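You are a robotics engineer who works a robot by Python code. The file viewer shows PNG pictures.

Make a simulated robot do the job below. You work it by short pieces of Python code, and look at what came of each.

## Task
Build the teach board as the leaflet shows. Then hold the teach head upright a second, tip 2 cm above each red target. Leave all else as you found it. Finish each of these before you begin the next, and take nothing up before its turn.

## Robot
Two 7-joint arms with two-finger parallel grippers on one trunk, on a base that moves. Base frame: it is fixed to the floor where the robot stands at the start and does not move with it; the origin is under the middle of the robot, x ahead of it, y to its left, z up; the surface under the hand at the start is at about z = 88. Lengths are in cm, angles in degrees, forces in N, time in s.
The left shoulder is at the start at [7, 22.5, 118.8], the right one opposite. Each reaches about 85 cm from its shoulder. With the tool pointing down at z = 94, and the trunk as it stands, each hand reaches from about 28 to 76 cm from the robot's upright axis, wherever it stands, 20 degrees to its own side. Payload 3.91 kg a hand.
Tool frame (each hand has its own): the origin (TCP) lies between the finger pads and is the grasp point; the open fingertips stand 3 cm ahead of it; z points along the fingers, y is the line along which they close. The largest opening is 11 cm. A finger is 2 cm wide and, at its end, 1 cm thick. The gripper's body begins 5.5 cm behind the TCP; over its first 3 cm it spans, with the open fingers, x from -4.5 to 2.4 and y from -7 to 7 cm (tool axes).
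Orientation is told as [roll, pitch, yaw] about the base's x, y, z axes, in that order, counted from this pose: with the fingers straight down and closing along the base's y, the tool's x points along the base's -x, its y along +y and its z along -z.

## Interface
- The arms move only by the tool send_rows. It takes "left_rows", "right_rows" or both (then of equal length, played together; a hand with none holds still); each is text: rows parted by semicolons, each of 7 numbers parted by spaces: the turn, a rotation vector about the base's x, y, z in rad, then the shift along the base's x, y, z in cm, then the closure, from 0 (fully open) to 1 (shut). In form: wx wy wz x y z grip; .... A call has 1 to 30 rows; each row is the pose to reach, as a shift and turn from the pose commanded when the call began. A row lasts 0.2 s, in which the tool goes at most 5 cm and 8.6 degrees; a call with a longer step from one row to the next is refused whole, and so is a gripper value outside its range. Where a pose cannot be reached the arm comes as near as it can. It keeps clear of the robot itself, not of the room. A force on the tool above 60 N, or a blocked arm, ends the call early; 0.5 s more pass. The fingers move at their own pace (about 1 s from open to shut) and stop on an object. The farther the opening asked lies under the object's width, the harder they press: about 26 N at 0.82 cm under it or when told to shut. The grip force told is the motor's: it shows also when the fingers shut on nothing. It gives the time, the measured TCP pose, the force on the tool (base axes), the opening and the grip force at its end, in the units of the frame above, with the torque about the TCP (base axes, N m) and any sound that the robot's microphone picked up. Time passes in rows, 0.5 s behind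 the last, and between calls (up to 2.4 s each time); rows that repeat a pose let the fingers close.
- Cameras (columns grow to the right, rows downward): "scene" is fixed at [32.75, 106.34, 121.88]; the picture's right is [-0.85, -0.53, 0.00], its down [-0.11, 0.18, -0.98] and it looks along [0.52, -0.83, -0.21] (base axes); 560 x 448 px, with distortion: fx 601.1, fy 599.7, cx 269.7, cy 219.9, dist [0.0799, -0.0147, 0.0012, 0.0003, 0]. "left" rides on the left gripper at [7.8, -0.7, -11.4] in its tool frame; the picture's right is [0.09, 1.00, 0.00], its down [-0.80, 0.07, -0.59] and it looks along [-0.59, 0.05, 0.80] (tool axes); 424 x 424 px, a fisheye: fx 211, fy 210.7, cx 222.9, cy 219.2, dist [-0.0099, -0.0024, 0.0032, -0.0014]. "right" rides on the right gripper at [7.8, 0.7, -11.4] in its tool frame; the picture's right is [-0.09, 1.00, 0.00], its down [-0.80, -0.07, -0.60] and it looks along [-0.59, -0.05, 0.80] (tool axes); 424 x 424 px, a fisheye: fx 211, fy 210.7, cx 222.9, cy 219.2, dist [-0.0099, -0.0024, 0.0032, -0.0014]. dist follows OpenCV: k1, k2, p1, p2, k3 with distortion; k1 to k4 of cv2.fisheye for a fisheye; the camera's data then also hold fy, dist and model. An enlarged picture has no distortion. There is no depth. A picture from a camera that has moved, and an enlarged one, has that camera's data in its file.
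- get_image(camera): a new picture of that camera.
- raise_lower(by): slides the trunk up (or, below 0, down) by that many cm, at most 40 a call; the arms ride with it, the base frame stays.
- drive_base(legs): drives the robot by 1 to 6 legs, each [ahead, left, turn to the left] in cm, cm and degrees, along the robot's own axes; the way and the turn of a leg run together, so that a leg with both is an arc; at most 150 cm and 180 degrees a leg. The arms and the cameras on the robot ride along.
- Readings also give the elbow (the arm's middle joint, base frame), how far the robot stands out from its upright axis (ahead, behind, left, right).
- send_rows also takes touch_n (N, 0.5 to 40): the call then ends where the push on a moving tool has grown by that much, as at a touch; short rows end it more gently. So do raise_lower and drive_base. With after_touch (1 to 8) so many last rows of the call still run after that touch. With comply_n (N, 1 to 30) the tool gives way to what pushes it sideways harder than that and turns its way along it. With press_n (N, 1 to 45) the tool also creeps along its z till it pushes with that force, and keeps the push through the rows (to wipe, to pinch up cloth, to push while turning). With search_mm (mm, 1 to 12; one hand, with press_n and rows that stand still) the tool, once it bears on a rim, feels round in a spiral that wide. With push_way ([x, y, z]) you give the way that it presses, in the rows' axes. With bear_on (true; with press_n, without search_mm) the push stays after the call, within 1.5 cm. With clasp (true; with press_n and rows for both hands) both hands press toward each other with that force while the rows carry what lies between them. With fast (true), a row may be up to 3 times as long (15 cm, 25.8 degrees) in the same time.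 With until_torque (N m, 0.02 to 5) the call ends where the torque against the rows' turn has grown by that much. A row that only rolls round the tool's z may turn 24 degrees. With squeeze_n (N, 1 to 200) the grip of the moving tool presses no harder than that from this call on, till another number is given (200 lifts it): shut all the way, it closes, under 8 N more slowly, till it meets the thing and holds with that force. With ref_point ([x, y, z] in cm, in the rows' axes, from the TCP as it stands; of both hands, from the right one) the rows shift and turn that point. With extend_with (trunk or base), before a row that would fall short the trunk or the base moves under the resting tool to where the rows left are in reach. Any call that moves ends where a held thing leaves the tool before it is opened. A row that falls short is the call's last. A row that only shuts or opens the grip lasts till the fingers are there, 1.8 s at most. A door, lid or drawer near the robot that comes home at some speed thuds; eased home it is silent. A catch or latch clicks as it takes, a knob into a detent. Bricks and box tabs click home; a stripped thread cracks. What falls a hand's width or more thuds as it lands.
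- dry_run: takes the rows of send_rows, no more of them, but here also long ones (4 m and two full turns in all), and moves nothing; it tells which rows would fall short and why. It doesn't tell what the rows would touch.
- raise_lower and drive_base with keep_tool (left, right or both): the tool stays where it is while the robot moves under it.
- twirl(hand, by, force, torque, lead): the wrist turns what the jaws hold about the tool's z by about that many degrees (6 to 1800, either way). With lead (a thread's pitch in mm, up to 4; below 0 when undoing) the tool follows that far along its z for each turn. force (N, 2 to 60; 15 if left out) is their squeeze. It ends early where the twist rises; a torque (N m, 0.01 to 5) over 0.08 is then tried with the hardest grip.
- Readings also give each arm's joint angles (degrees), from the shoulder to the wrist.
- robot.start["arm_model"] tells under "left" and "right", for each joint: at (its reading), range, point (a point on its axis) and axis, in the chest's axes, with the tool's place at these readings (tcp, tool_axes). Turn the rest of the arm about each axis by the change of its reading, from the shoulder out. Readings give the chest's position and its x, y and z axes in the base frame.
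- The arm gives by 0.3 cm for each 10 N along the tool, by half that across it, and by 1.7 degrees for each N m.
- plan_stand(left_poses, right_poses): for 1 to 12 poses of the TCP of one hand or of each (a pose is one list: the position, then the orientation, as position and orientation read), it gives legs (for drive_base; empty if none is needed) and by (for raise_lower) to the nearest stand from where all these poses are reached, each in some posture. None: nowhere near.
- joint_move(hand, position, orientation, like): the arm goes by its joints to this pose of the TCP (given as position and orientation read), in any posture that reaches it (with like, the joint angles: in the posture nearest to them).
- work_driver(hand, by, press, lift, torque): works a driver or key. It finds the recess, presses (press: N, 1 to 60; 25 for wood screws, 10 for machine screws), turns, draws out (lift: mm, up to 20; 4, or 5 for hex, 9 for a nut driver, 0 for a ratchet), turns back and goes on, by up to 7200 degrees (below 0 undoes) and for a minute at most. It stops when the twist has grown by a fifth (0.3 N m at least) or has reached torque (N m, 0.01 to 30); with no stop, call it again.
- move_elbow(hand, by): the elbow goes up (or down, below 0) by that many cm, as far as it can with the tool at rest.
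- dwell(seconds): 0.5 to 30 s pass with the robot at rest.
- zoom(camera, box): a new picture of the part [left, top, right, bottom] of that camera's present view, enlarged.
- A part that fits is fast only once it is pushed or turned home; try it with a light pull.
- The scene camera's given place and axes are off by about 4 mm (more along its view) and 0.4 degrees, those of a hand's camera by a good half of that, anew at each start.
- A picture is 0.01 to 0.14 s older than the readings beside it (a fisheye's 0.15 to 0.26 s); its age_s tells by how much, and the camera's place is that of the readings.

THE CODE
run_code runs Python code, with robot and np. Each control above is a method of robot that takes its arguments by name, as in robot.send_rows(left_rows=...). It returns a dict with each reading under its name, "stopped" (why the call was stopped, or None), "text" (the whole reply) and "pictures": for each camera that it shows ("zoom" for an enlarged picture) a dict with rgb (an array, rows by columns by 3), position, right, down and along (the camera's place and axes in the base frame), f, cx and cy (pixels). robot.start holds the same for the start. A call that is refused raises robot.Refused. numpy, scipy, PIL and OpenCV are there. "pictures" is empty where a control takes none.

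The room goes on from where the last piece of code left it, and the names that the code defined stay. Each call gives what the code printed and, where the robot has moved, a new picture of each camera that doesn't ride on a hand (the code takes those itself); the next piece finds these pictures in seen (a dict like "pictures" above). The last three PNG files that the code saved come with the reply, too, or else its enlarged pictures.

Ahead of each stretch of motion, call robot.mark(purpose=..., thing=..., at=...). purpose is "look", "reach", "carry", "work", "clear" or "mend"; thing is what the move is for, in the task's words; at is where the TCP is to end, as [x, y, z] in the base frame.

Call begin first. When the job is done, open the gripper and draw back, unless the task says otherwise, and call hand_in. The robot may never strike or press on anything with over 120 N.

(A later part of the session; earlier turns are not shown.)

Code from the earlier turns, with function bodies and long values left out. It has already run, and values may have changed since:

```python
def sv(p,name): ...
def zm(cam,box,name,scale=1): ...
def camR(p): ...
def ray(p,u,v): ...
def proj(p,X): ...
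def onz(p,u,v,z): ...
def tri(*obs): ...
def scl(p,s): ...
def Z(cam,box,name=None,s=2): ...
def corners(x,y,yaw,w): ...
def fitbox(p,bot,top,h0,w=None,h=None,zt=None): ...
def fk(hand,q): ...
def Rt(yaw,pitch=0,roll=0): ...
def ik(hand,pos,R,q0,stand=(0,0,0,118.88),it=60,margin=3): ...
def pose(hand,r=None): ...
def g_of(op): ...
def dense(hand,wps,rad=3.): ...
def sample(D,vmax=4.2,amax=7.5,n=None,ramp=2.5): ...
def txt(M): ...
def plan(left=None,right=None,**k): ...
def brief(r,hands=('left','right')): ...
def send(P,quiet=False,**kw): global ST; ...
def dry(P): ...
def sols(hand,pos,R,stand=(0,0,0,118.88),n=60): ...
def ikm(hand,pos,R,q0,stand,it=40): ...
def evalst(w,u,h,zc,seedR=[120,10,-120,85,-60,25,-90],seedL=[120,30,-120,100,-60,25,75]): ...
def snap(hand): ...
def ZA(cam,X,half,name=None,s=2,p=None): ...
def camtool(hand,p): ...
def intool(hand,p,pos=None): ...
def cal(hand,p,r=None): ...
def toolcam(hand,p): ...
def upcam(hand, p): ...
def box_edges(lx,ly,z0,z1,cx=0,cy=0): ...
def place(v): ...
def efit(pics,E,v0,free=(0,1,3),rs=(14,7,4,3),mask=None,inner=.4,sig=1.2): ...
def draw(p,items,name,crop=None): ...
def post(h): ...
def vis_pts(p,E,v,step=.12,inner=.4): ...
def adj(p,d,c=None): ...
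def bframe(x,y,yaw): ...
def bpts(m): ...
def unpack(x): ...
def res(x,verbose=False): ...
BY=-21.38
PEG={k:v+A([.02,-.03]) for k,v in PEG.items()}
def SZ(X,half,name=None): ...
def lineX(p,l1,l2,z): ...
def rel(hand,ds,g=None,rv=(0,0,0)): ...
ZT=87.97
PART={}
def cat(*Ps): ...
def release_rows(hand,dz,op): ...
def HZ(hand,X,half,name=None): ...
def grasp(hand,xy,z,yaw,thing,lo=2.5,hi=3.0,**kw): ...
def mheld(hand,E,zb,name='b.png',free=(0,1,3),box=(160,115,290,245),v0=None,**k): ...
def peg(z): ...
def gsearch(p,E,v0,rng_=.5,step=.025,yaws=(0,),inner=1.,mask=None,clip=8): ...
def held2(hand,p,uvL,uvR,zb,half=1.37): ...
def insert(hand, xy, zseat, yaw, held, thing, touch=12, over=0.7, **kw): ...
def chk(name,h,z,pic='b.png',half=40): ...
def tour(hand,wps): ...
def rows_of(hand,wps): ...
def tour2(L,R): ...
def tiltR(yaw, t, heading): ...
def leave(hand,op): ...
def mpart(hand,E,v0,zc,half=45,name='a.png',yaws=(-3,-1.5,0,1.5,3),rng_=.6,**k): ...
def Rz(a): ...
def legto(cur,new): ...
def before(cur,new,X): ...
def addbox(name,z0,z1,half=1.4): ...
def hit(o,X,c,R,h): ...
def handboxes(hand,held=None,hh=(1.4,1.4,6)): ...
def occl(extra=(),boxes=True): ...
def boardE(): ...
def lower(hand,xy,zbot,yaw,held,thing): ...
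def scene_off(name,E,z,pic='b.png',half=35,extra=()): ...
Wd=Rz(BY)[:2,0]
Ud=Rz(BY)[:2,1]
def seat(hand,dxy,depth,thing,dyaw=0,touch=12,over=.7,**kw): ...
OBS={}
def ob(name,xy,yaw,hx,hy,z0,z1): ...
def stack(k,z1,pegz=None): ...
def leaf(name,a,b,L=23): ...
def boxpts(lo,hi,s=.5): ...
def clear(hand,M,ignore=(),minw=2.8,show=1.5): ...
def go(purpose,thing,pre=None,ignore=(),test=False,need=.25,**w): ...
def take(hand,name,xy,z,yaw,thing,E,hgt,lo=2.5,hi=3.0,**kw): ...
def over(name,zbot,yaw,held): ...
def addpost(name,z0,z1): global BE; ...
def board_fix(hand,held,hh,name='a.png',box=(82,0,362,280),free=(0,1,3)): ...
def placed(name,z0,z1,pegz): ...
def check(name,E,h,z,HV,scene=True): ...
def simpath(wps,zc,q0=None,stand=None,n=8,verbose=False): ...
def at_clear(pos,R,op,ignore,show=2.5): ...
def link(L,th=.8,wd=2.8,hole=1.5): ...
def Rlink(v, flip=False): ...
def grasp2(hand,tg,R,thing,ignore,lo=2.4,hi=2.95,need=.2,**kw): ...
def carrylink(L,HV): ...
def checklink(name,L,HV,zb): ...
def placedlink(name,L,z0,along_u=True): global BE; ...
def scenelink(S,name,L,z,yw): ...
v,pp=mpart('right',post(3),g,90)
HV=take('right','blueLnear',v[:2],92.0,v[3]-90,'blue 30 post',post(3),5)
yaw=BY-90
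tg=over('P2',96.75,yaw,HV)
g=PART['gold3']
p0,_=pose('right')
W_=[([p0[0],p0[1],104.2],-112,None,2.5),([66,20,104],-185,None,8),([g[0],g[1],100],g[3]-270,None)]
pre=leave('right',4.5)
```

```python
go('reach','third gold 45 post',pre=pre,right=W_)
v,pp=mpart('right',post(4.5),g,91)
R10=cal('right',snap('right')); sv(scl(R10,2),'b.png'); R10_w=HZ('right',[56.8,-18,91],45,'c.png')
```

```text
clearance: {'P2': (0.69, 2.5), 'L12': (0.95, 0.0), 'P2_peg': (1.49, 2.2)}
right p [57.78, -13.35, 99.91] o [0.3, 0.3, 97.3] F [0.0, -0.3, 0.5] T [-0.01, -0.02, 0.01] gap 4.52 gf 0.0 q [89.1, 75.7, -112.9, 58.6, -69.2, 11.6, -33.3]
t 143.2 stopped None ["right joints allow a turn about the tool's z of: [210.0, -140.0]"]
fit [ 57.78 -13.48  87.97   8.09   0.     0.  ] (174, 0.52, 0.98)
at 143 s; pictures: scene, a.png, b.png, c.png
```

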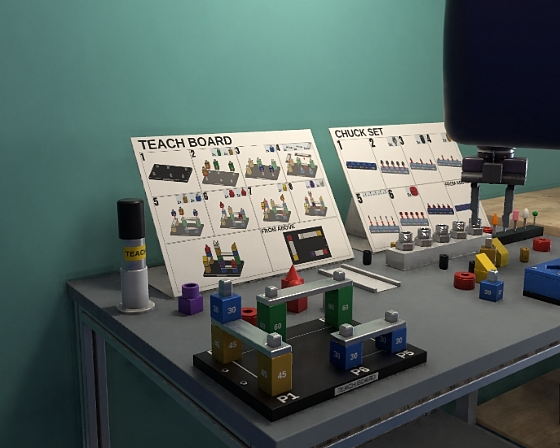

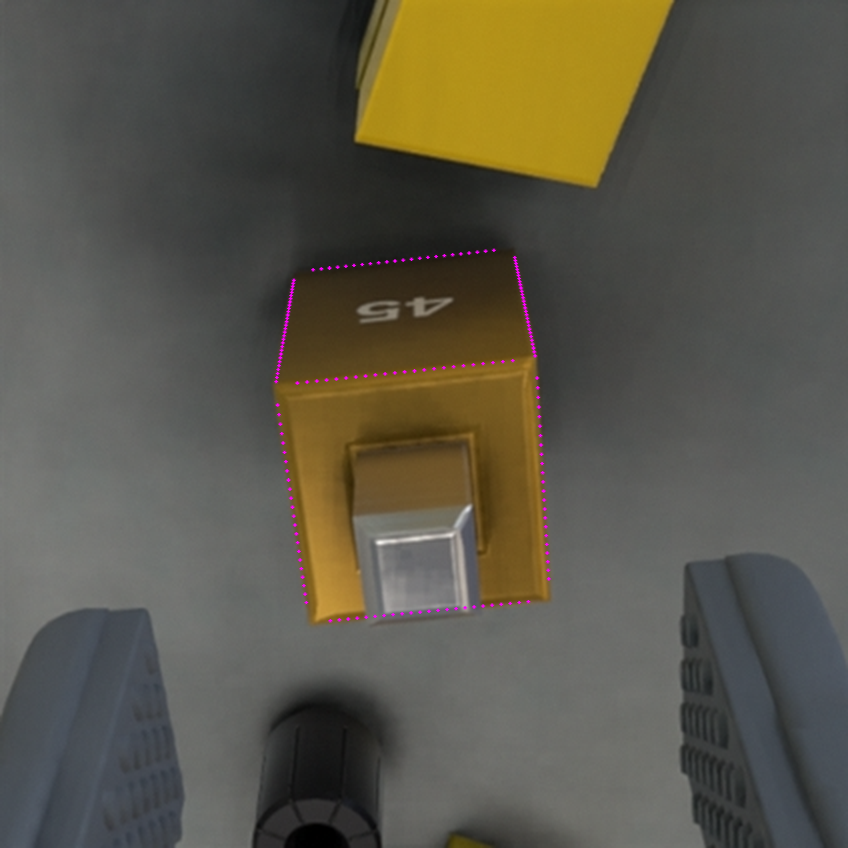

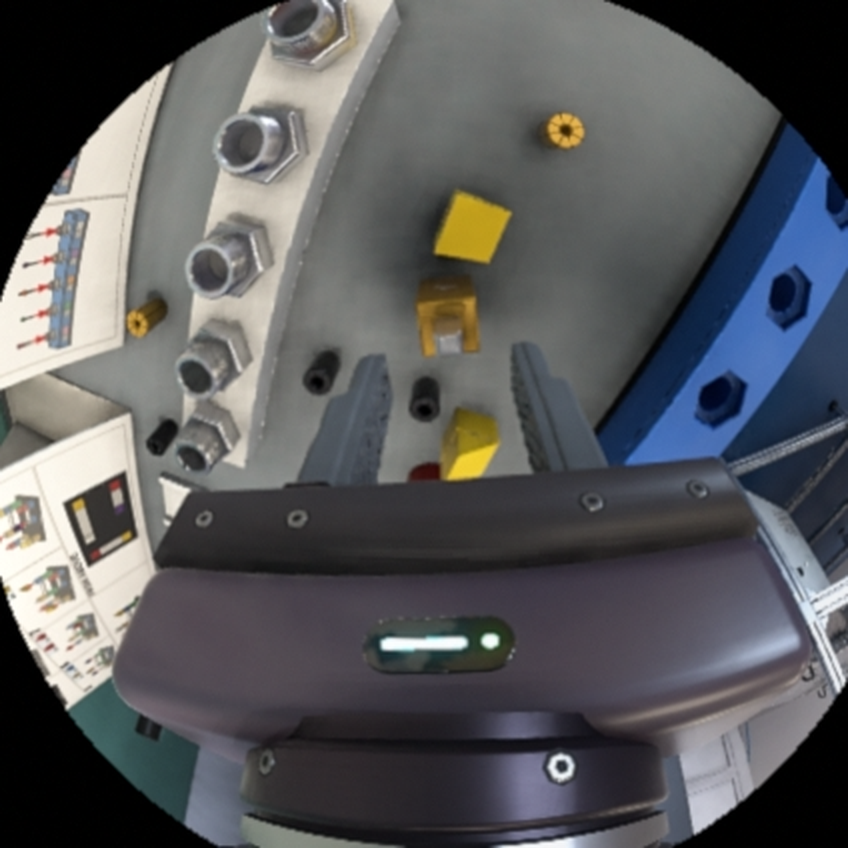

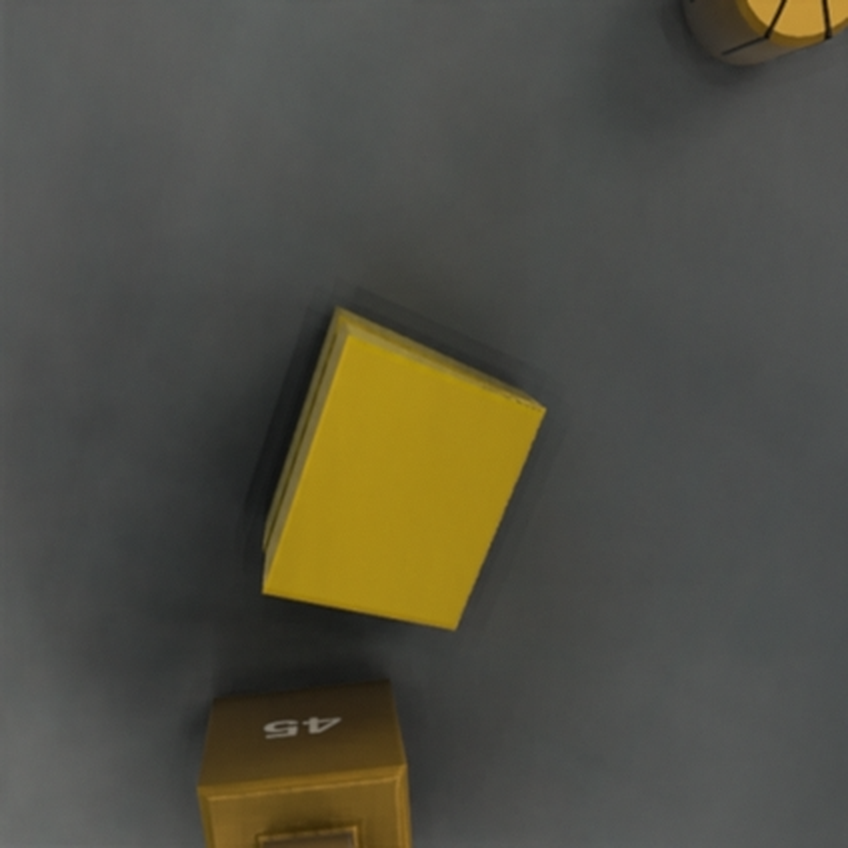

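```python
c=onz(R10,566,131,90.9)*1; print(onz(R10,283,65.5,90.9)); ob('collet3',onz(R10,283,65.5,90.9),0,.9,.9,ZT,90.9)
HV=take('right','gold3',v[:2],92.3,v[3]-270,'third gold 45 post',post(4.5),6.5)
p0,_=pose('right'); yaw=BY-270; tg=over('P3',98.25,yaw,HV)
go('carry','third gold 45 post',right=[([p0[0],p0[1],101],-262,None,3),([66,20,104.2],-280,None,6),([tg[0],tg[1],104.2],yaw,None,1.2),(tg,yaw,None)],ignore=('table',))
d=check('P3',post(4.5),4.5,98.25,HV); hp=HZ('right',[*PEG['P3'],96],45,'c.png');
```

```text
[ 52.83 -23.41  90.9 ]
clearance: {'wedge2': (1.25, 6.0)}
right p [57.85, -13.46, 92.29] o [0.1, -0.3, 98.1] F [-0.1, 0.1, 0.4] T [0.03, -0.01, -0.02] gap 2.79 gf 26.1 q [75.2, 68.3, -113.5, 49.7, -56.6, 18.9, -31.1]
t 145.7 stopped None ["right joints allow a turn about the tool's z of: [220.0, -150.0]"]
held [-0.13 -0.   -4.32  0.    0.    0.  ] (162, 0.61, 0.79)
clearance: {'P3_peg': (0.8, 19.0), 'wedge2': (1.14, 0.0)}
right p [72.17, 42.91, 102.57] o [-0.2, 0.5, 69.0] F [-0.9, 0.6, -1.4] T [-0.01, -0.02, 0.03] gap 2.79 gf 25.4 q [97.3, 20.0, -113.1, 100.0, -69.0, 3.0, 89.0]
t 150.7 stopped None ["right joints allow a turn about the tool's z of: [90.0, -280.0]"]
board [ 66.67  42.03  89.32 -21.2    0.     0.  ] (1248, 0.45, 0.95)
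held-peg w,u -0.17 0.14 yaw err 0.20 bottom z 98.36
scene: held part lies 0.13 along [-0.85 -0.53  0.  ] depth 0.07 (101, 0.46, 0.91)
h in w,u -0.5922511335133386 -0.8057534330377782 hand predicts -0.01
at 151 s; pictures: scene, a.png, b.png, c.png
```

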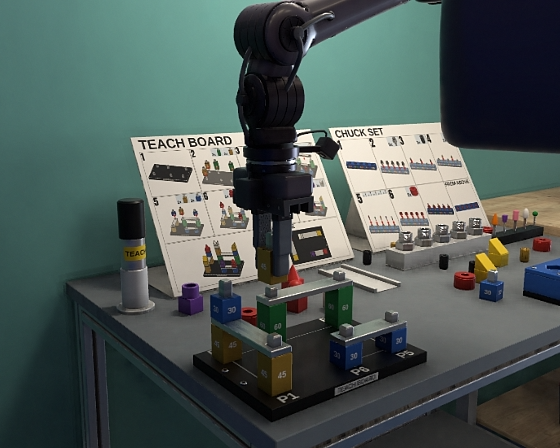

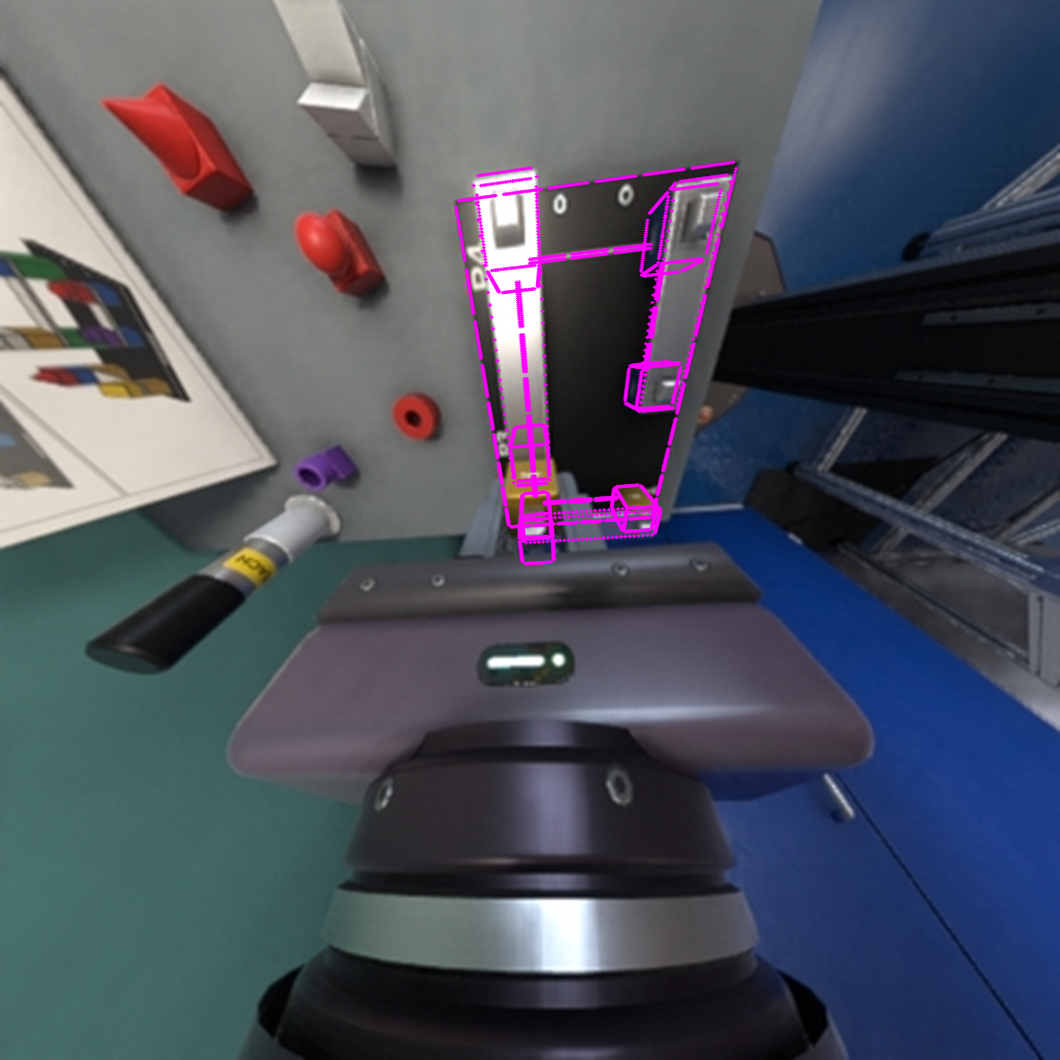

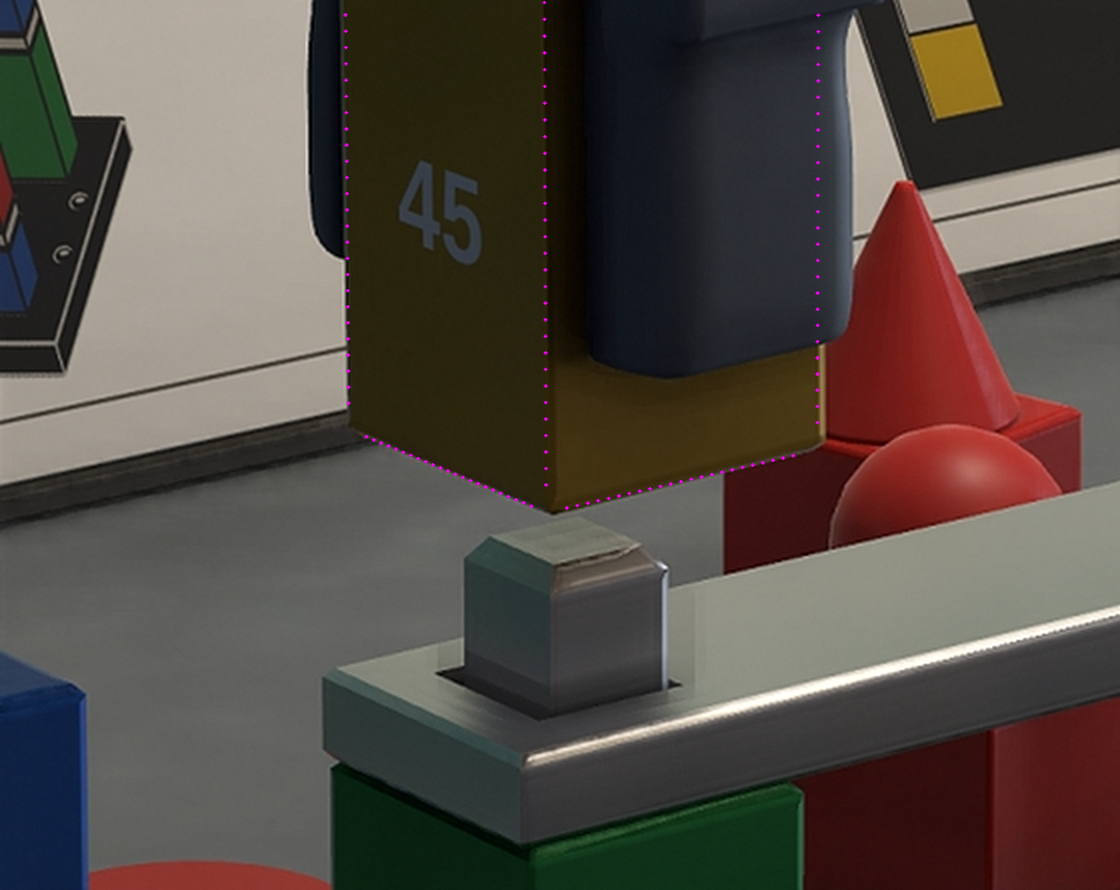

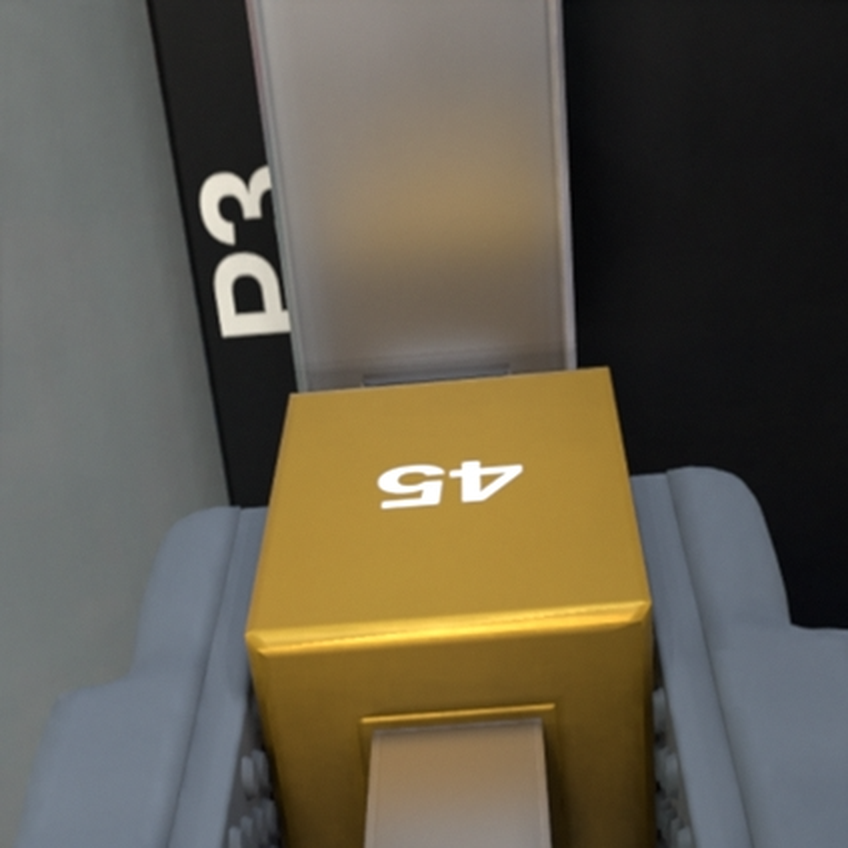

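```python
seat('right',.18*Wd+.04*Ud,2.1,'third gold 45 post onto P3',touch=10)
chk('P3',4.5,96.2);
```

```text
right p [72.58, 42.89, 100.54] o [0.3, 0.5, 68.7] F [-3.3, -1.4, 1.2] T [0.02, 0.15, -0.05] gap 2.79 gf 25.4 q [94.8, 19.1, -114.0, 97.2, -67.5, 1.9, 87.5]
t 152.7 stopped stopped in row 7 (right hand): the force on the tool changed by as much as was asked; the commanded pose now lies on the row's line, as far along as the tool got ["right joints allow a turn about the tool's z of: [90.0, -280.0]", "stopped in row 7 (right hand): the force on the tool changed by as much as was asked; the commanded pose now lies on the row's line, as far along as the tool got"]
sank 2.03 of 2.10
scene: dz -0.02 dx -0.01 (170, 0.6, 0.86)
at 153 s; pictures: scene, b.png
```

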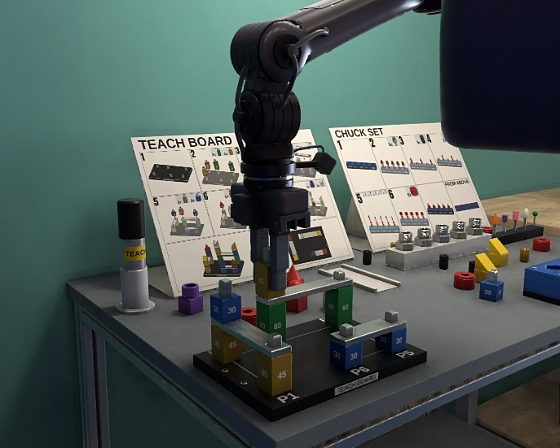

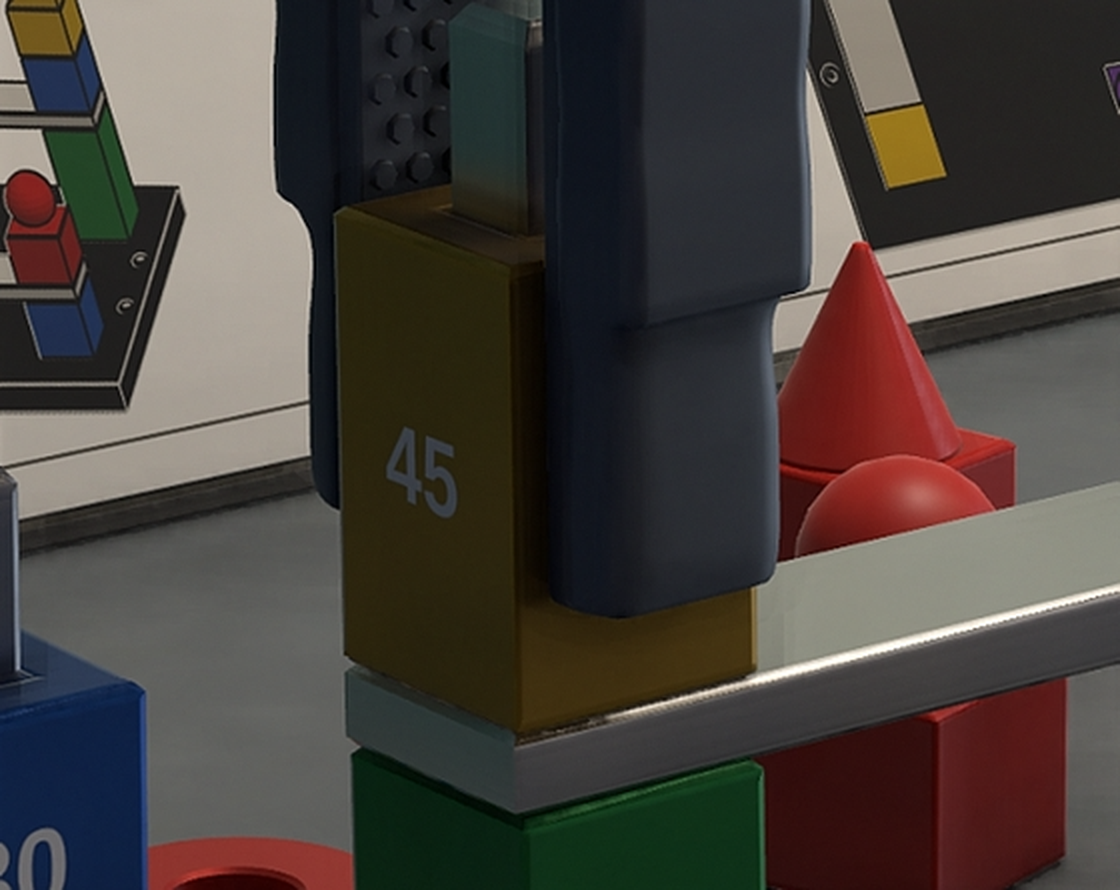

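```python
placed('P3',96.23,100.73,102.75)
g=PART['blueR']; print(at_clear([g[0],g[1],91.9],g[3]-270,4.4,('blueR','table')))
p0,_=pose('right')
go('reach','last blue 30 post',pre=leave('right',4.5),right=[([p0[0],p0[1],106.8],-291.4,None,2.5),([62,22,103],-285,None,6),([g[0],g[1],99],g[3]-270,None)])
v,pp=mpart('right',post(3),g,90)
R11_w=HZ('right',[56,-4.5,91],55,'c.png')
```

```text
{'capR': 0.43}
clearance: {'P3': (0.79, 1.0)}
right p [53.14, 4.16, 99.28] o [-0.2, -0.5, 79.7] F [0.5, -0.9, -0.4] T [-0.01, 0.01, -0.01] gap 4.46 gf 0.0 q [103.3, 95.9, -123.5, 107.1, -70.4, -6.7, 9.5]
t 157.6 stopped None ["right joints allow a turn about the tool's z of: [160.0, -180.0]"]
fit [ 53.19   3.91  87.97 -10.21   0.     0.  ] (163, 0.5, 0.99)
at 158 s; pictures: scene, a.png, c.png
```

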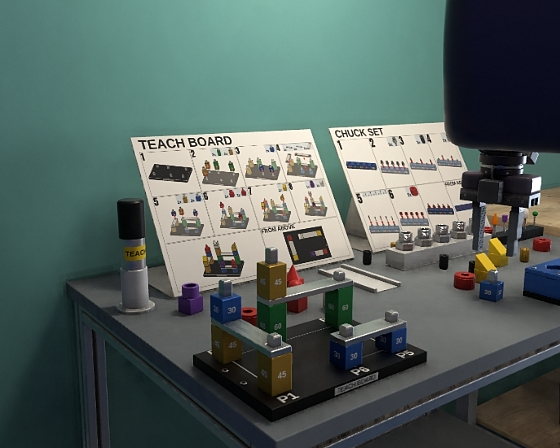

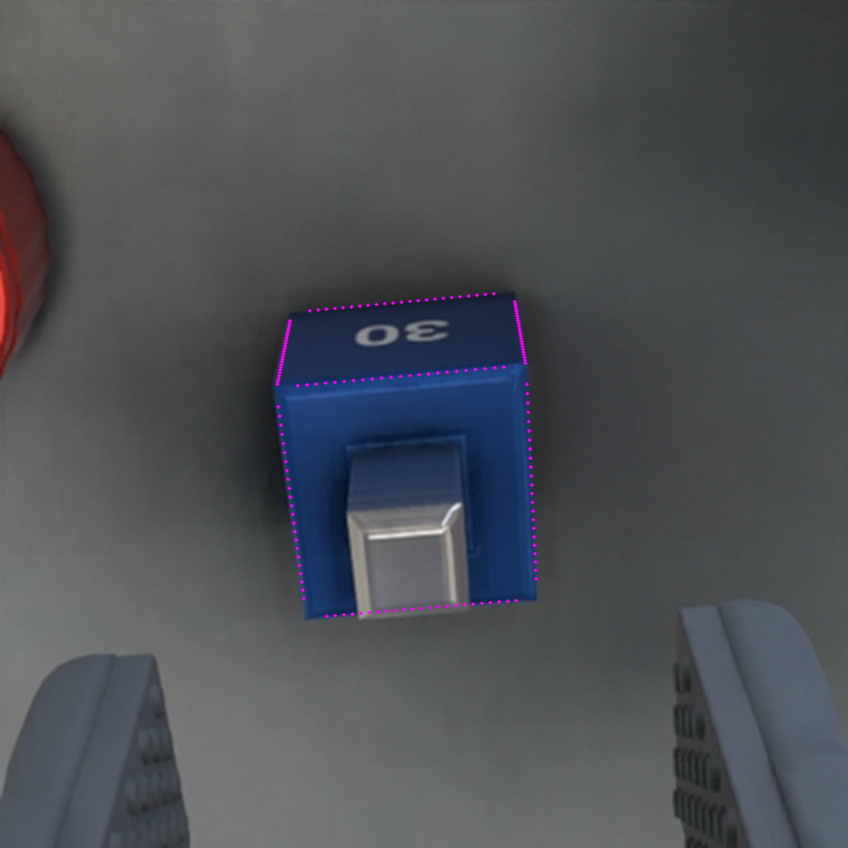

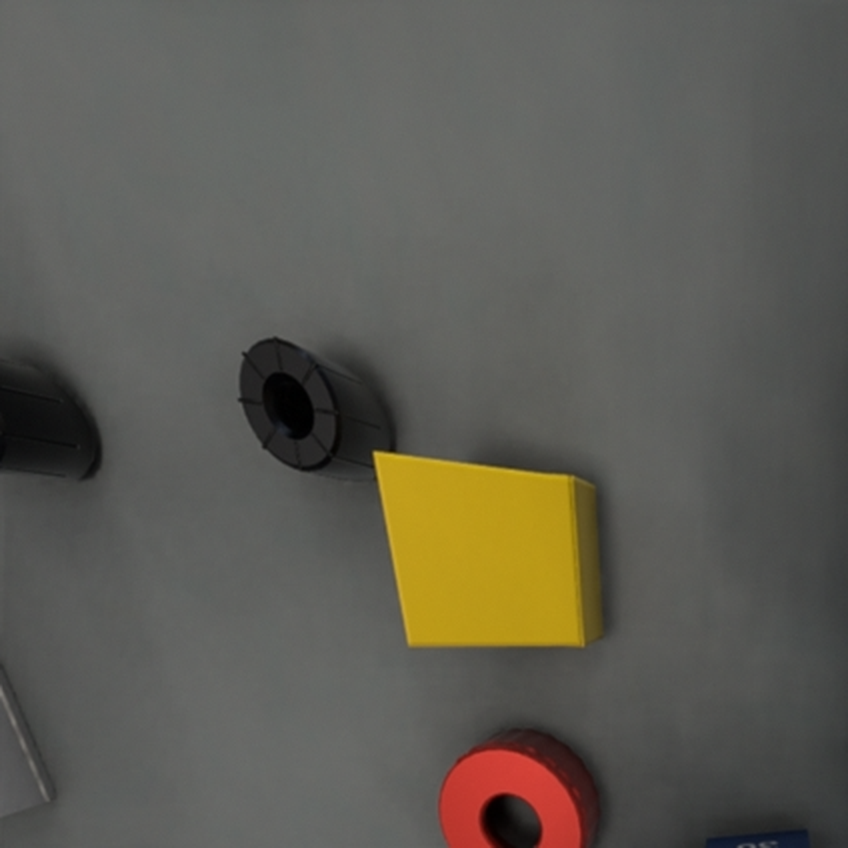

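```python
c=onz(R11_w,513,823,90.4); print('cap',c,np.linalg.norm(onz(R11_w,440,808,90.3)-onz(R11_w,586,830,90.3))); c0=onz(R11_w,289,405,90.9); print('collet',c0)
def cyl(name,xy,r,z0,z1):
    for k in [k for k in OBS if k.split('_')[0]==name]: OBS.pop(k)
    for i,a in enumerate((0,30,60,90,120,150)): ob('%s_%d'%(name,i),xy,a,r,r*.27,z0,z1)
cyl('capR',c,1.8,ZT,90.45); cyl('collet0',c0,.85,ZT,90.9); cyl('capL',(80.9,36.5),1.8,ZT,90.45)
HV=take('right','blueR',v[:2],91.85,v[3]-270,'last blue 30 post',post(3),5)
p0,_=pose('right'); yaw=BY-270; tg=over('P4',98.25,yaw,HV)
go('carry','last blue 30 post',right=[([p0[0],p0[1],99],-281,None,3),([64,24,103.6],-288,None,4),([tg[0],tg[1],103.6],yaw,None,1.2),(tg,yaw,None)],ignore=('table',))
d=check('P4',post(3),3,98.25,HV); hp=HZ('right',[*PEG['P4'],96],45,'c.png');
```

```text
cap [58.54  0.09 90.4 ] 3.571449558960336
collet [59.05 -7.78 90.9 ]
clearance: {'capR_4': (1.35, 5.0), 'capR_5': (1.35, 5.0), 'capR_3': (1.7, 5.0), 'capR_0': (1.83, 5.0)}
right p [52.95, 3.54, 91.45] o [0.1, 0.1, 79.7] F [-0.6, 0.5, 0.6] T [0.01, 0.0, 0.01] gap 2.71 gf 26.0 q [92.8, 86.7, -130.6, 99.2, -52.4, -5.6, 9.7]
t 159.7 stopped None ["right joints allow a turn about the tool's z of: [160.0, -180.0]"]
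held [ 0.17  0.01 -3.48  0.    0.    0.  ] (156, 0.6, 0.78)
clearance: {'P4_peg': (0.8, 13.0)}
right p [68.22, 31.74, 101.88] o [-0.1, 0.2, 68.8] F [-0.1, -0.3, -1.1] T [0.01, 0.0, -0.01] gap 2.7 gf 25.6 q [94.9, 43.1, -112.1, 110.8, -71.2, -3.6, 76.7]
t 163.5 stopped None ["right joints allow a turn about the tool's z of: [100.0, -260.0]"]
board [ 66.56  41.96  89.48 -21.26   0.     0.  ] (888, 0.46, 0.96)
held-peg w,u 0.25 0.73 yaw err 0.06 bottom z 98.35
scene: held part lies -0.51 along [-0.9  -0.43  0.  ] depth 0.29 (116, 0.56, 0.9)
h in w,u -0.6820031632672735 -0.7313492225287674 hand predicts -0.71
at 163 s; pictures: scene, a.png, b.png, c.png
```

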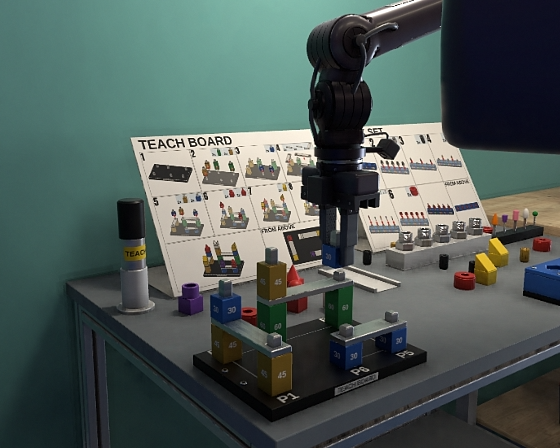

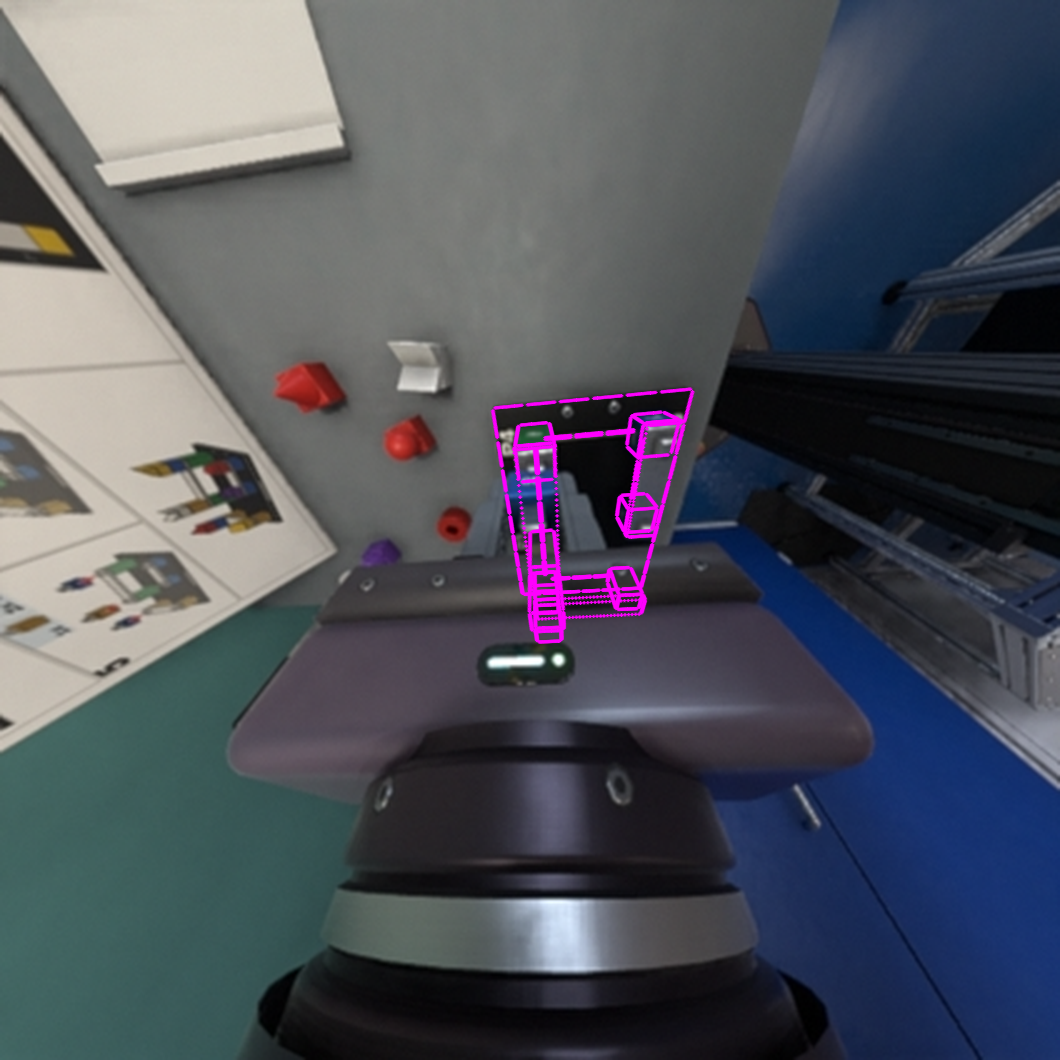

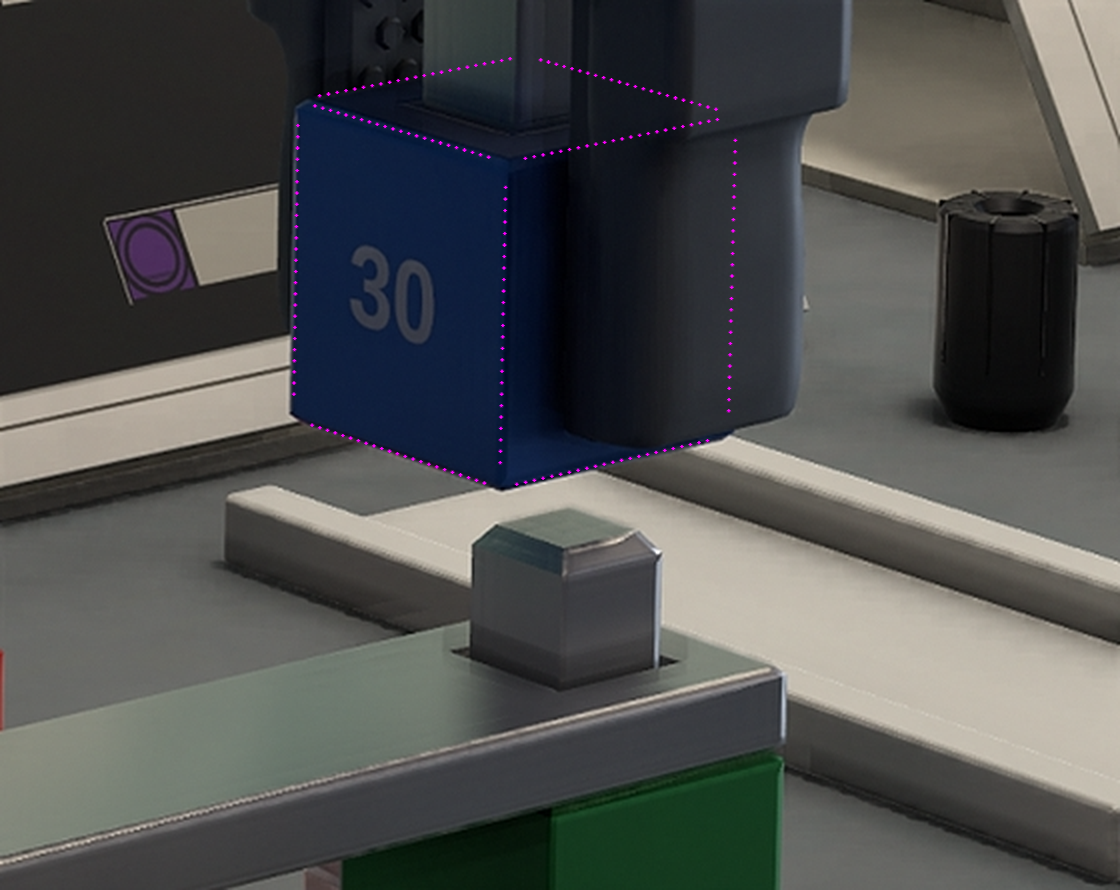

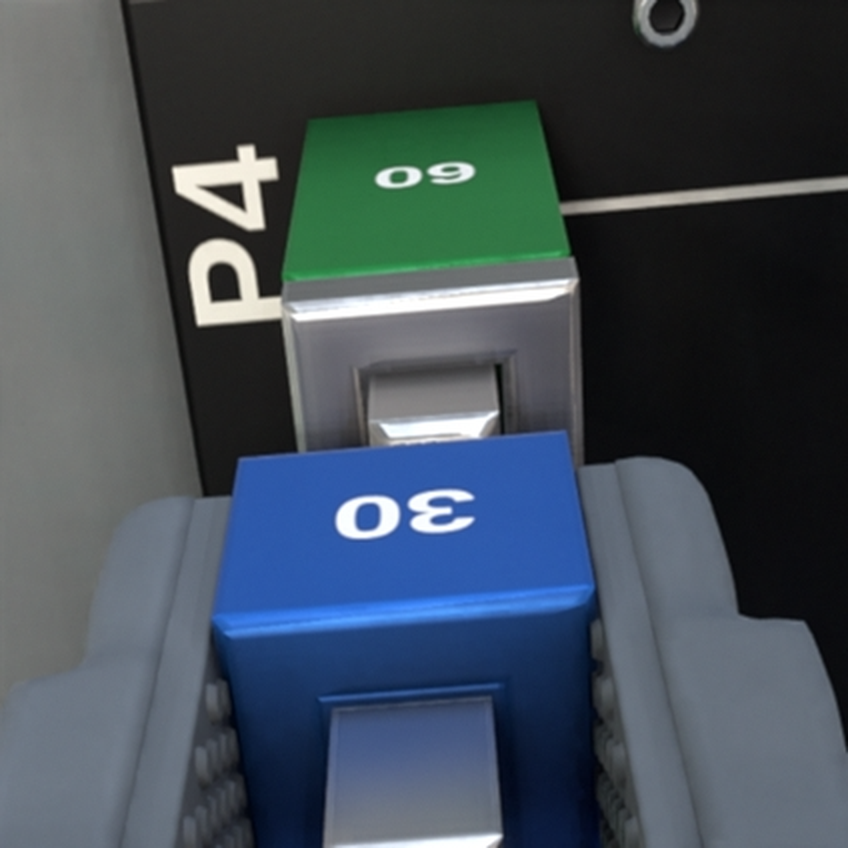

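```python
q=upcam('right',hp)
for zb in (-3.48,-3.6):
    hb,L=held2('right',hp,(239,458),(567,431),zb)
    pk,L2=held2('right',hp,(369,425),(499,412),zb-.95-.22-.05,half=.59)
    po,L3=held2('right',hp,(283,280),(570,256),zb-.95-2.1,half=1.38)
    for k in (pk,po): dd=Rz(BY-270)@(hb[:3]-k[:3]); print(zb,L,L2,L3,'w,u',dd[:2]@Wd,dd[:2]@Ud)
```

```text
-3.48 2.8283162954419514 1.2038936692890834 2.8132362613267676 w,u 0.28214458349502525 0.4896575165900166
-3.48 2.8283162954419514 1.2038936692890834 2.8132362613267676 w,u 0.2782887399216922 0.4928103237773541
-3.6 2.8514360471758096 1.2129796592459823 2.83227677747788 w,u 0.2845019448070892 0.4913748024516699
-3.6 2.8514360471758096 1.2129796592459823 2.83227677747788 w,u 0.2809061020642374 0.504977577701151
at 163 s; pictures: none, as the robot has not moved
```

```python
seat('right',-.27*Wd-.47*Ud,2.15,'last blue 30 post onto P4',touch=10)
chk('P4',3,96.2);
```

```text
right p [68.03, 31.27, 99.76] o [-0.1, 0.1, 68.8] F [0.4, 0.9, 1.7] T [0.06, 0.0, -0.02] gap 2.7 gf 25.6 q [92.2, 43.5, -113.1, 109.7, -69.0, -5.9, 74.9]
t 165.6 stopped stopped in row 7 (right hand): the force on the tool changed by as much as was asked; the commanded pose now lies on the row's line, as far along as the tool got ["right joints allow a turn about the tool's z of: [100.0, -260.0]", "stopped in row 7 (right hand): the force on the tool changed by as much as was asked; the commanded pose now lies on the row's line, as far along as the tool got"]
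sank 2.12 of 2.15
scene: dz -0.03 dx -0.07 (167, 0.36, 0.98)
at 166 s; pictures: scene, b.png
```

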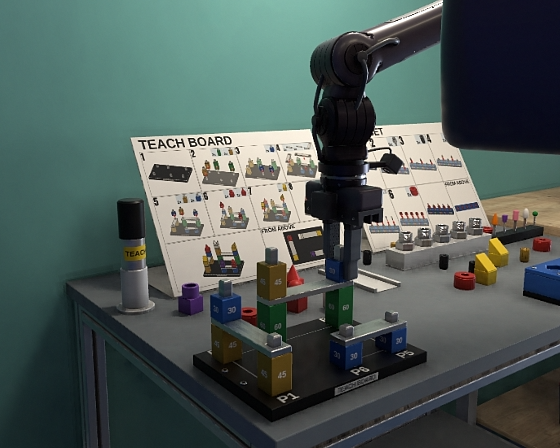

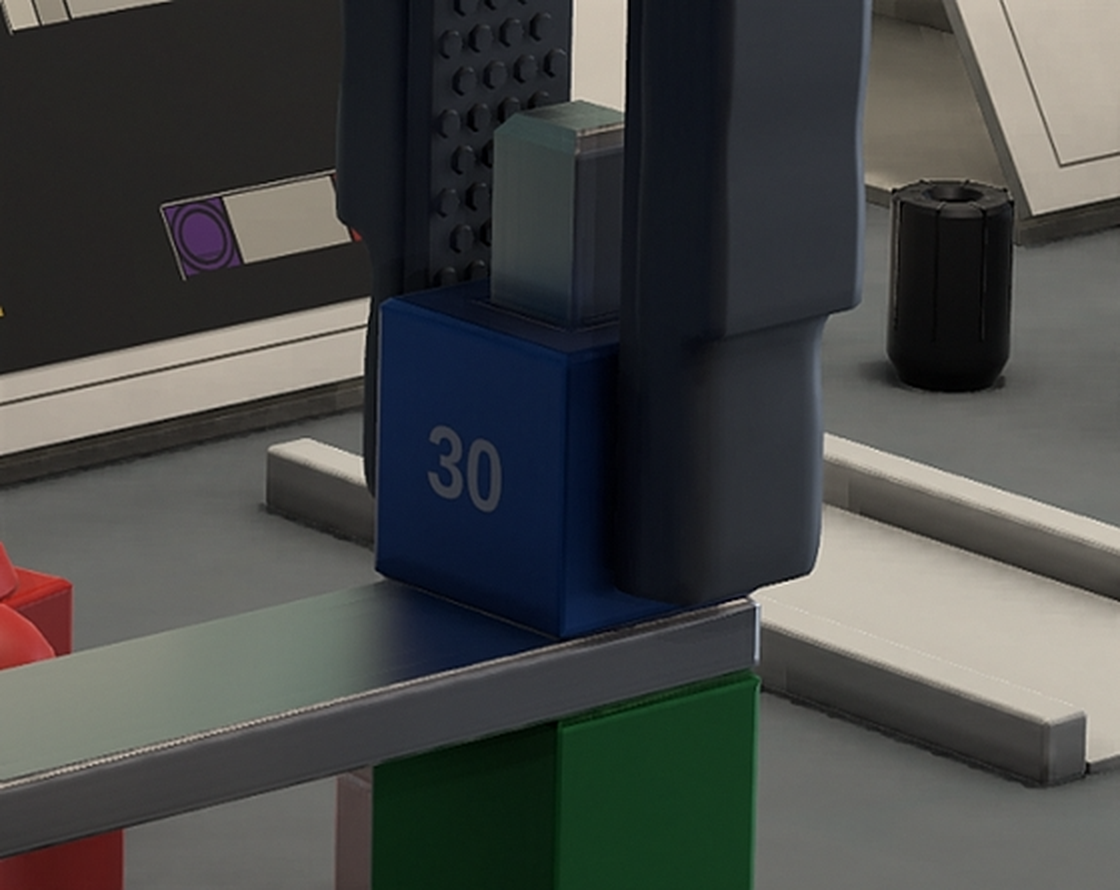

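```python
placed('P4',96.23,99.23,101.25)
g=PART['ball']; print(at_clear([g[0],g[1],91.7],g[3]-270,4.4,('ball','table')))
p0,_=pose('right')
go('reach','red ball target',pre=leave('right',4.5),right=[([p0[0],p0[1],106],-291.3,None,1.5),([75,28,105.5],-279,None,3),([g[0],g[1],99],g[3]-270,None)])
CAP=post(2.6)
v,pp=mpart('right',CAP,g,90)
S=SZ([*PEG['L34'],98],70,'b.png')
```

```text
{'vee': 1.61, 'P4_peg': 2.39, 'P4': 1.86, 'L34': 2.28}
clearance: {'P4': (0.78, 0.0), 'L34': (0.95, 1.0), 'P4_peg': (1.16, 3.5)}
right p [78.27, 26.24, 98.8] o [0.3, 0.0, 86.4] F [1.0, -0.4, 0.9] T [-0.01, 0.01, -0.01] gap 4.51 gf 0.0 q [93.7, 33.7, -118.4, 82.6, -64.3, 6.4, 42.0]
t 168.2 stopped None ["right joints allow a turn about the tool's z of: [140.0, -220.0]"]
fit [78.46 26.08 87.97 -2.88  0.    0.  ] (139, 0.47, 0.96)
at 168 s; pictures: scene, a.png, b.png
```

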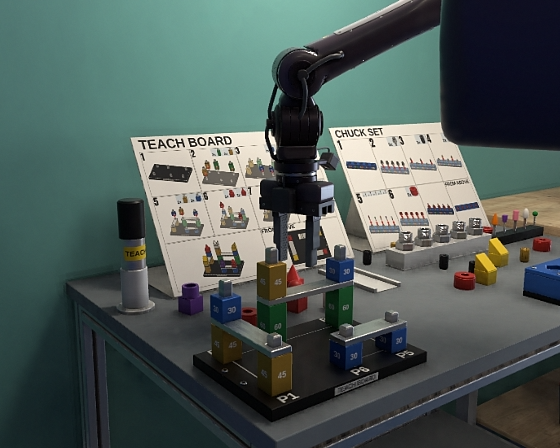

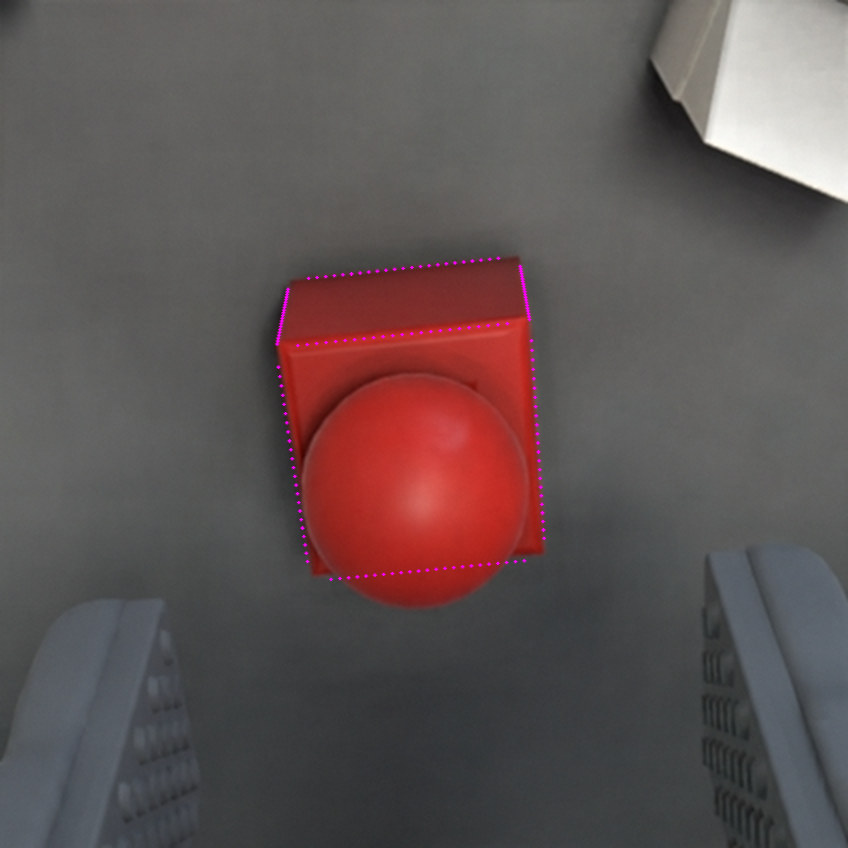

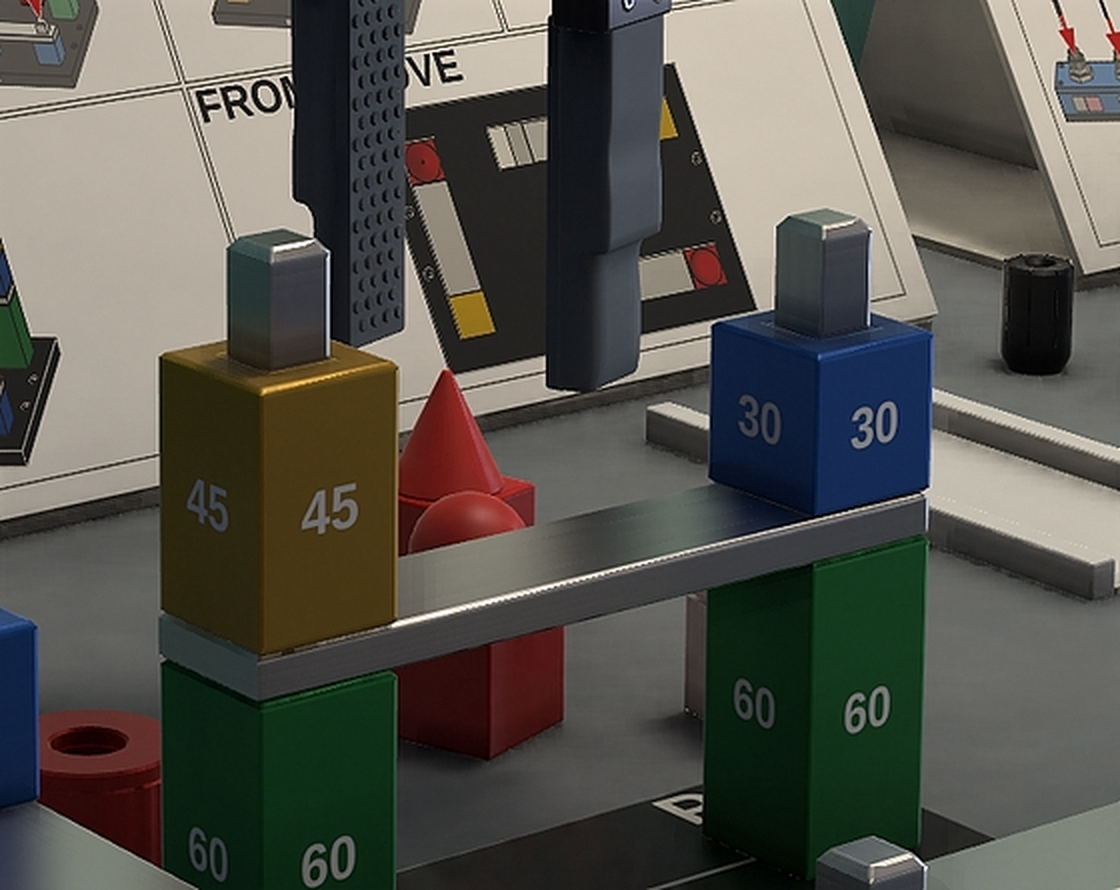

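```python
CAP=post(2.5); v,e=efit(pp,CAP,v,rs=(5,3)); print(v,e)
HV=take('right','ball',v[:2],91.7,v[3]-270,'red ball target',CAP,5)
p0,_=pose('right'); yaw=BY-270; tg=over('P5',95.25,yaw,HV)
go('carry','red ball target',right=[([p0[0],p0[1],100.5],-274,None,3),([64,24.5,101],-285,None,6),([tg[0],tg[1],100.7],yaw,None,1.2),(tg,yaw,None)],ignore=('table',))
d=check('P5',CAP,2.5,95.25,HV); hp=HZ('right',[*PEG['P5'],93],45,'c.png');
```

```text
[78.46 26.08 87.97 -2.91  0.    0.  ] (153, 0.5, 0.99)
clearance: {'vee': (1.42, 3.2), 'P4': (1.98, 5.0)}
right p [78.38, 26.21, 91.7] o [-0.4, 0.1, 87.4] F [0.3, -0.3, -0.4] T [-0.03, -0.03, 0.01] gap 2.69 gf 25.9 q [85.1, 30.2, -119.9, 74.8, -57.1, 3.6, 38.3]
t 170.7 stopped None ["right joints allow a turn about the tool's z of: [150.0, -220.0]"]
held [ 0.06  0.   -3.73  0.    0.    0.  ] (155, 0.82, 0.85)
clearance: {'P5_peg': (0.8, 11.0)}
right p [58.8, 35.09, 98.93] o [-0.1, 0.1, 68.4] F [-0.7, -0.6, -0.6] T [0.02, -0.03, -0.02] gap 2.69 gf 25.5 q [91.2, 44.8, -116.8, 127.0, -68.4, -14.9, 89.7]
t 173.3 stopped None ["right joints allow a turn about the tool's z of: [80.0, -270.0]"]
board [ 66.44  42.18  89.22 -20.14   0.     0.  ] (1063, 0.48, 0.97)
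held-peg w,u 0.27 0.28 yaw err -1.46 bottom z 95.41
scene: held part lies -0.13 along [-0.94 -0.35  0.  ] depth -0.12 (132, 0.79, 0.88)
h in w,u -0.7448242643618072 -0.6672606801077768 hand predicts -0.39
at 173 s; pictures: scene, a.png, b.png, c.png
```

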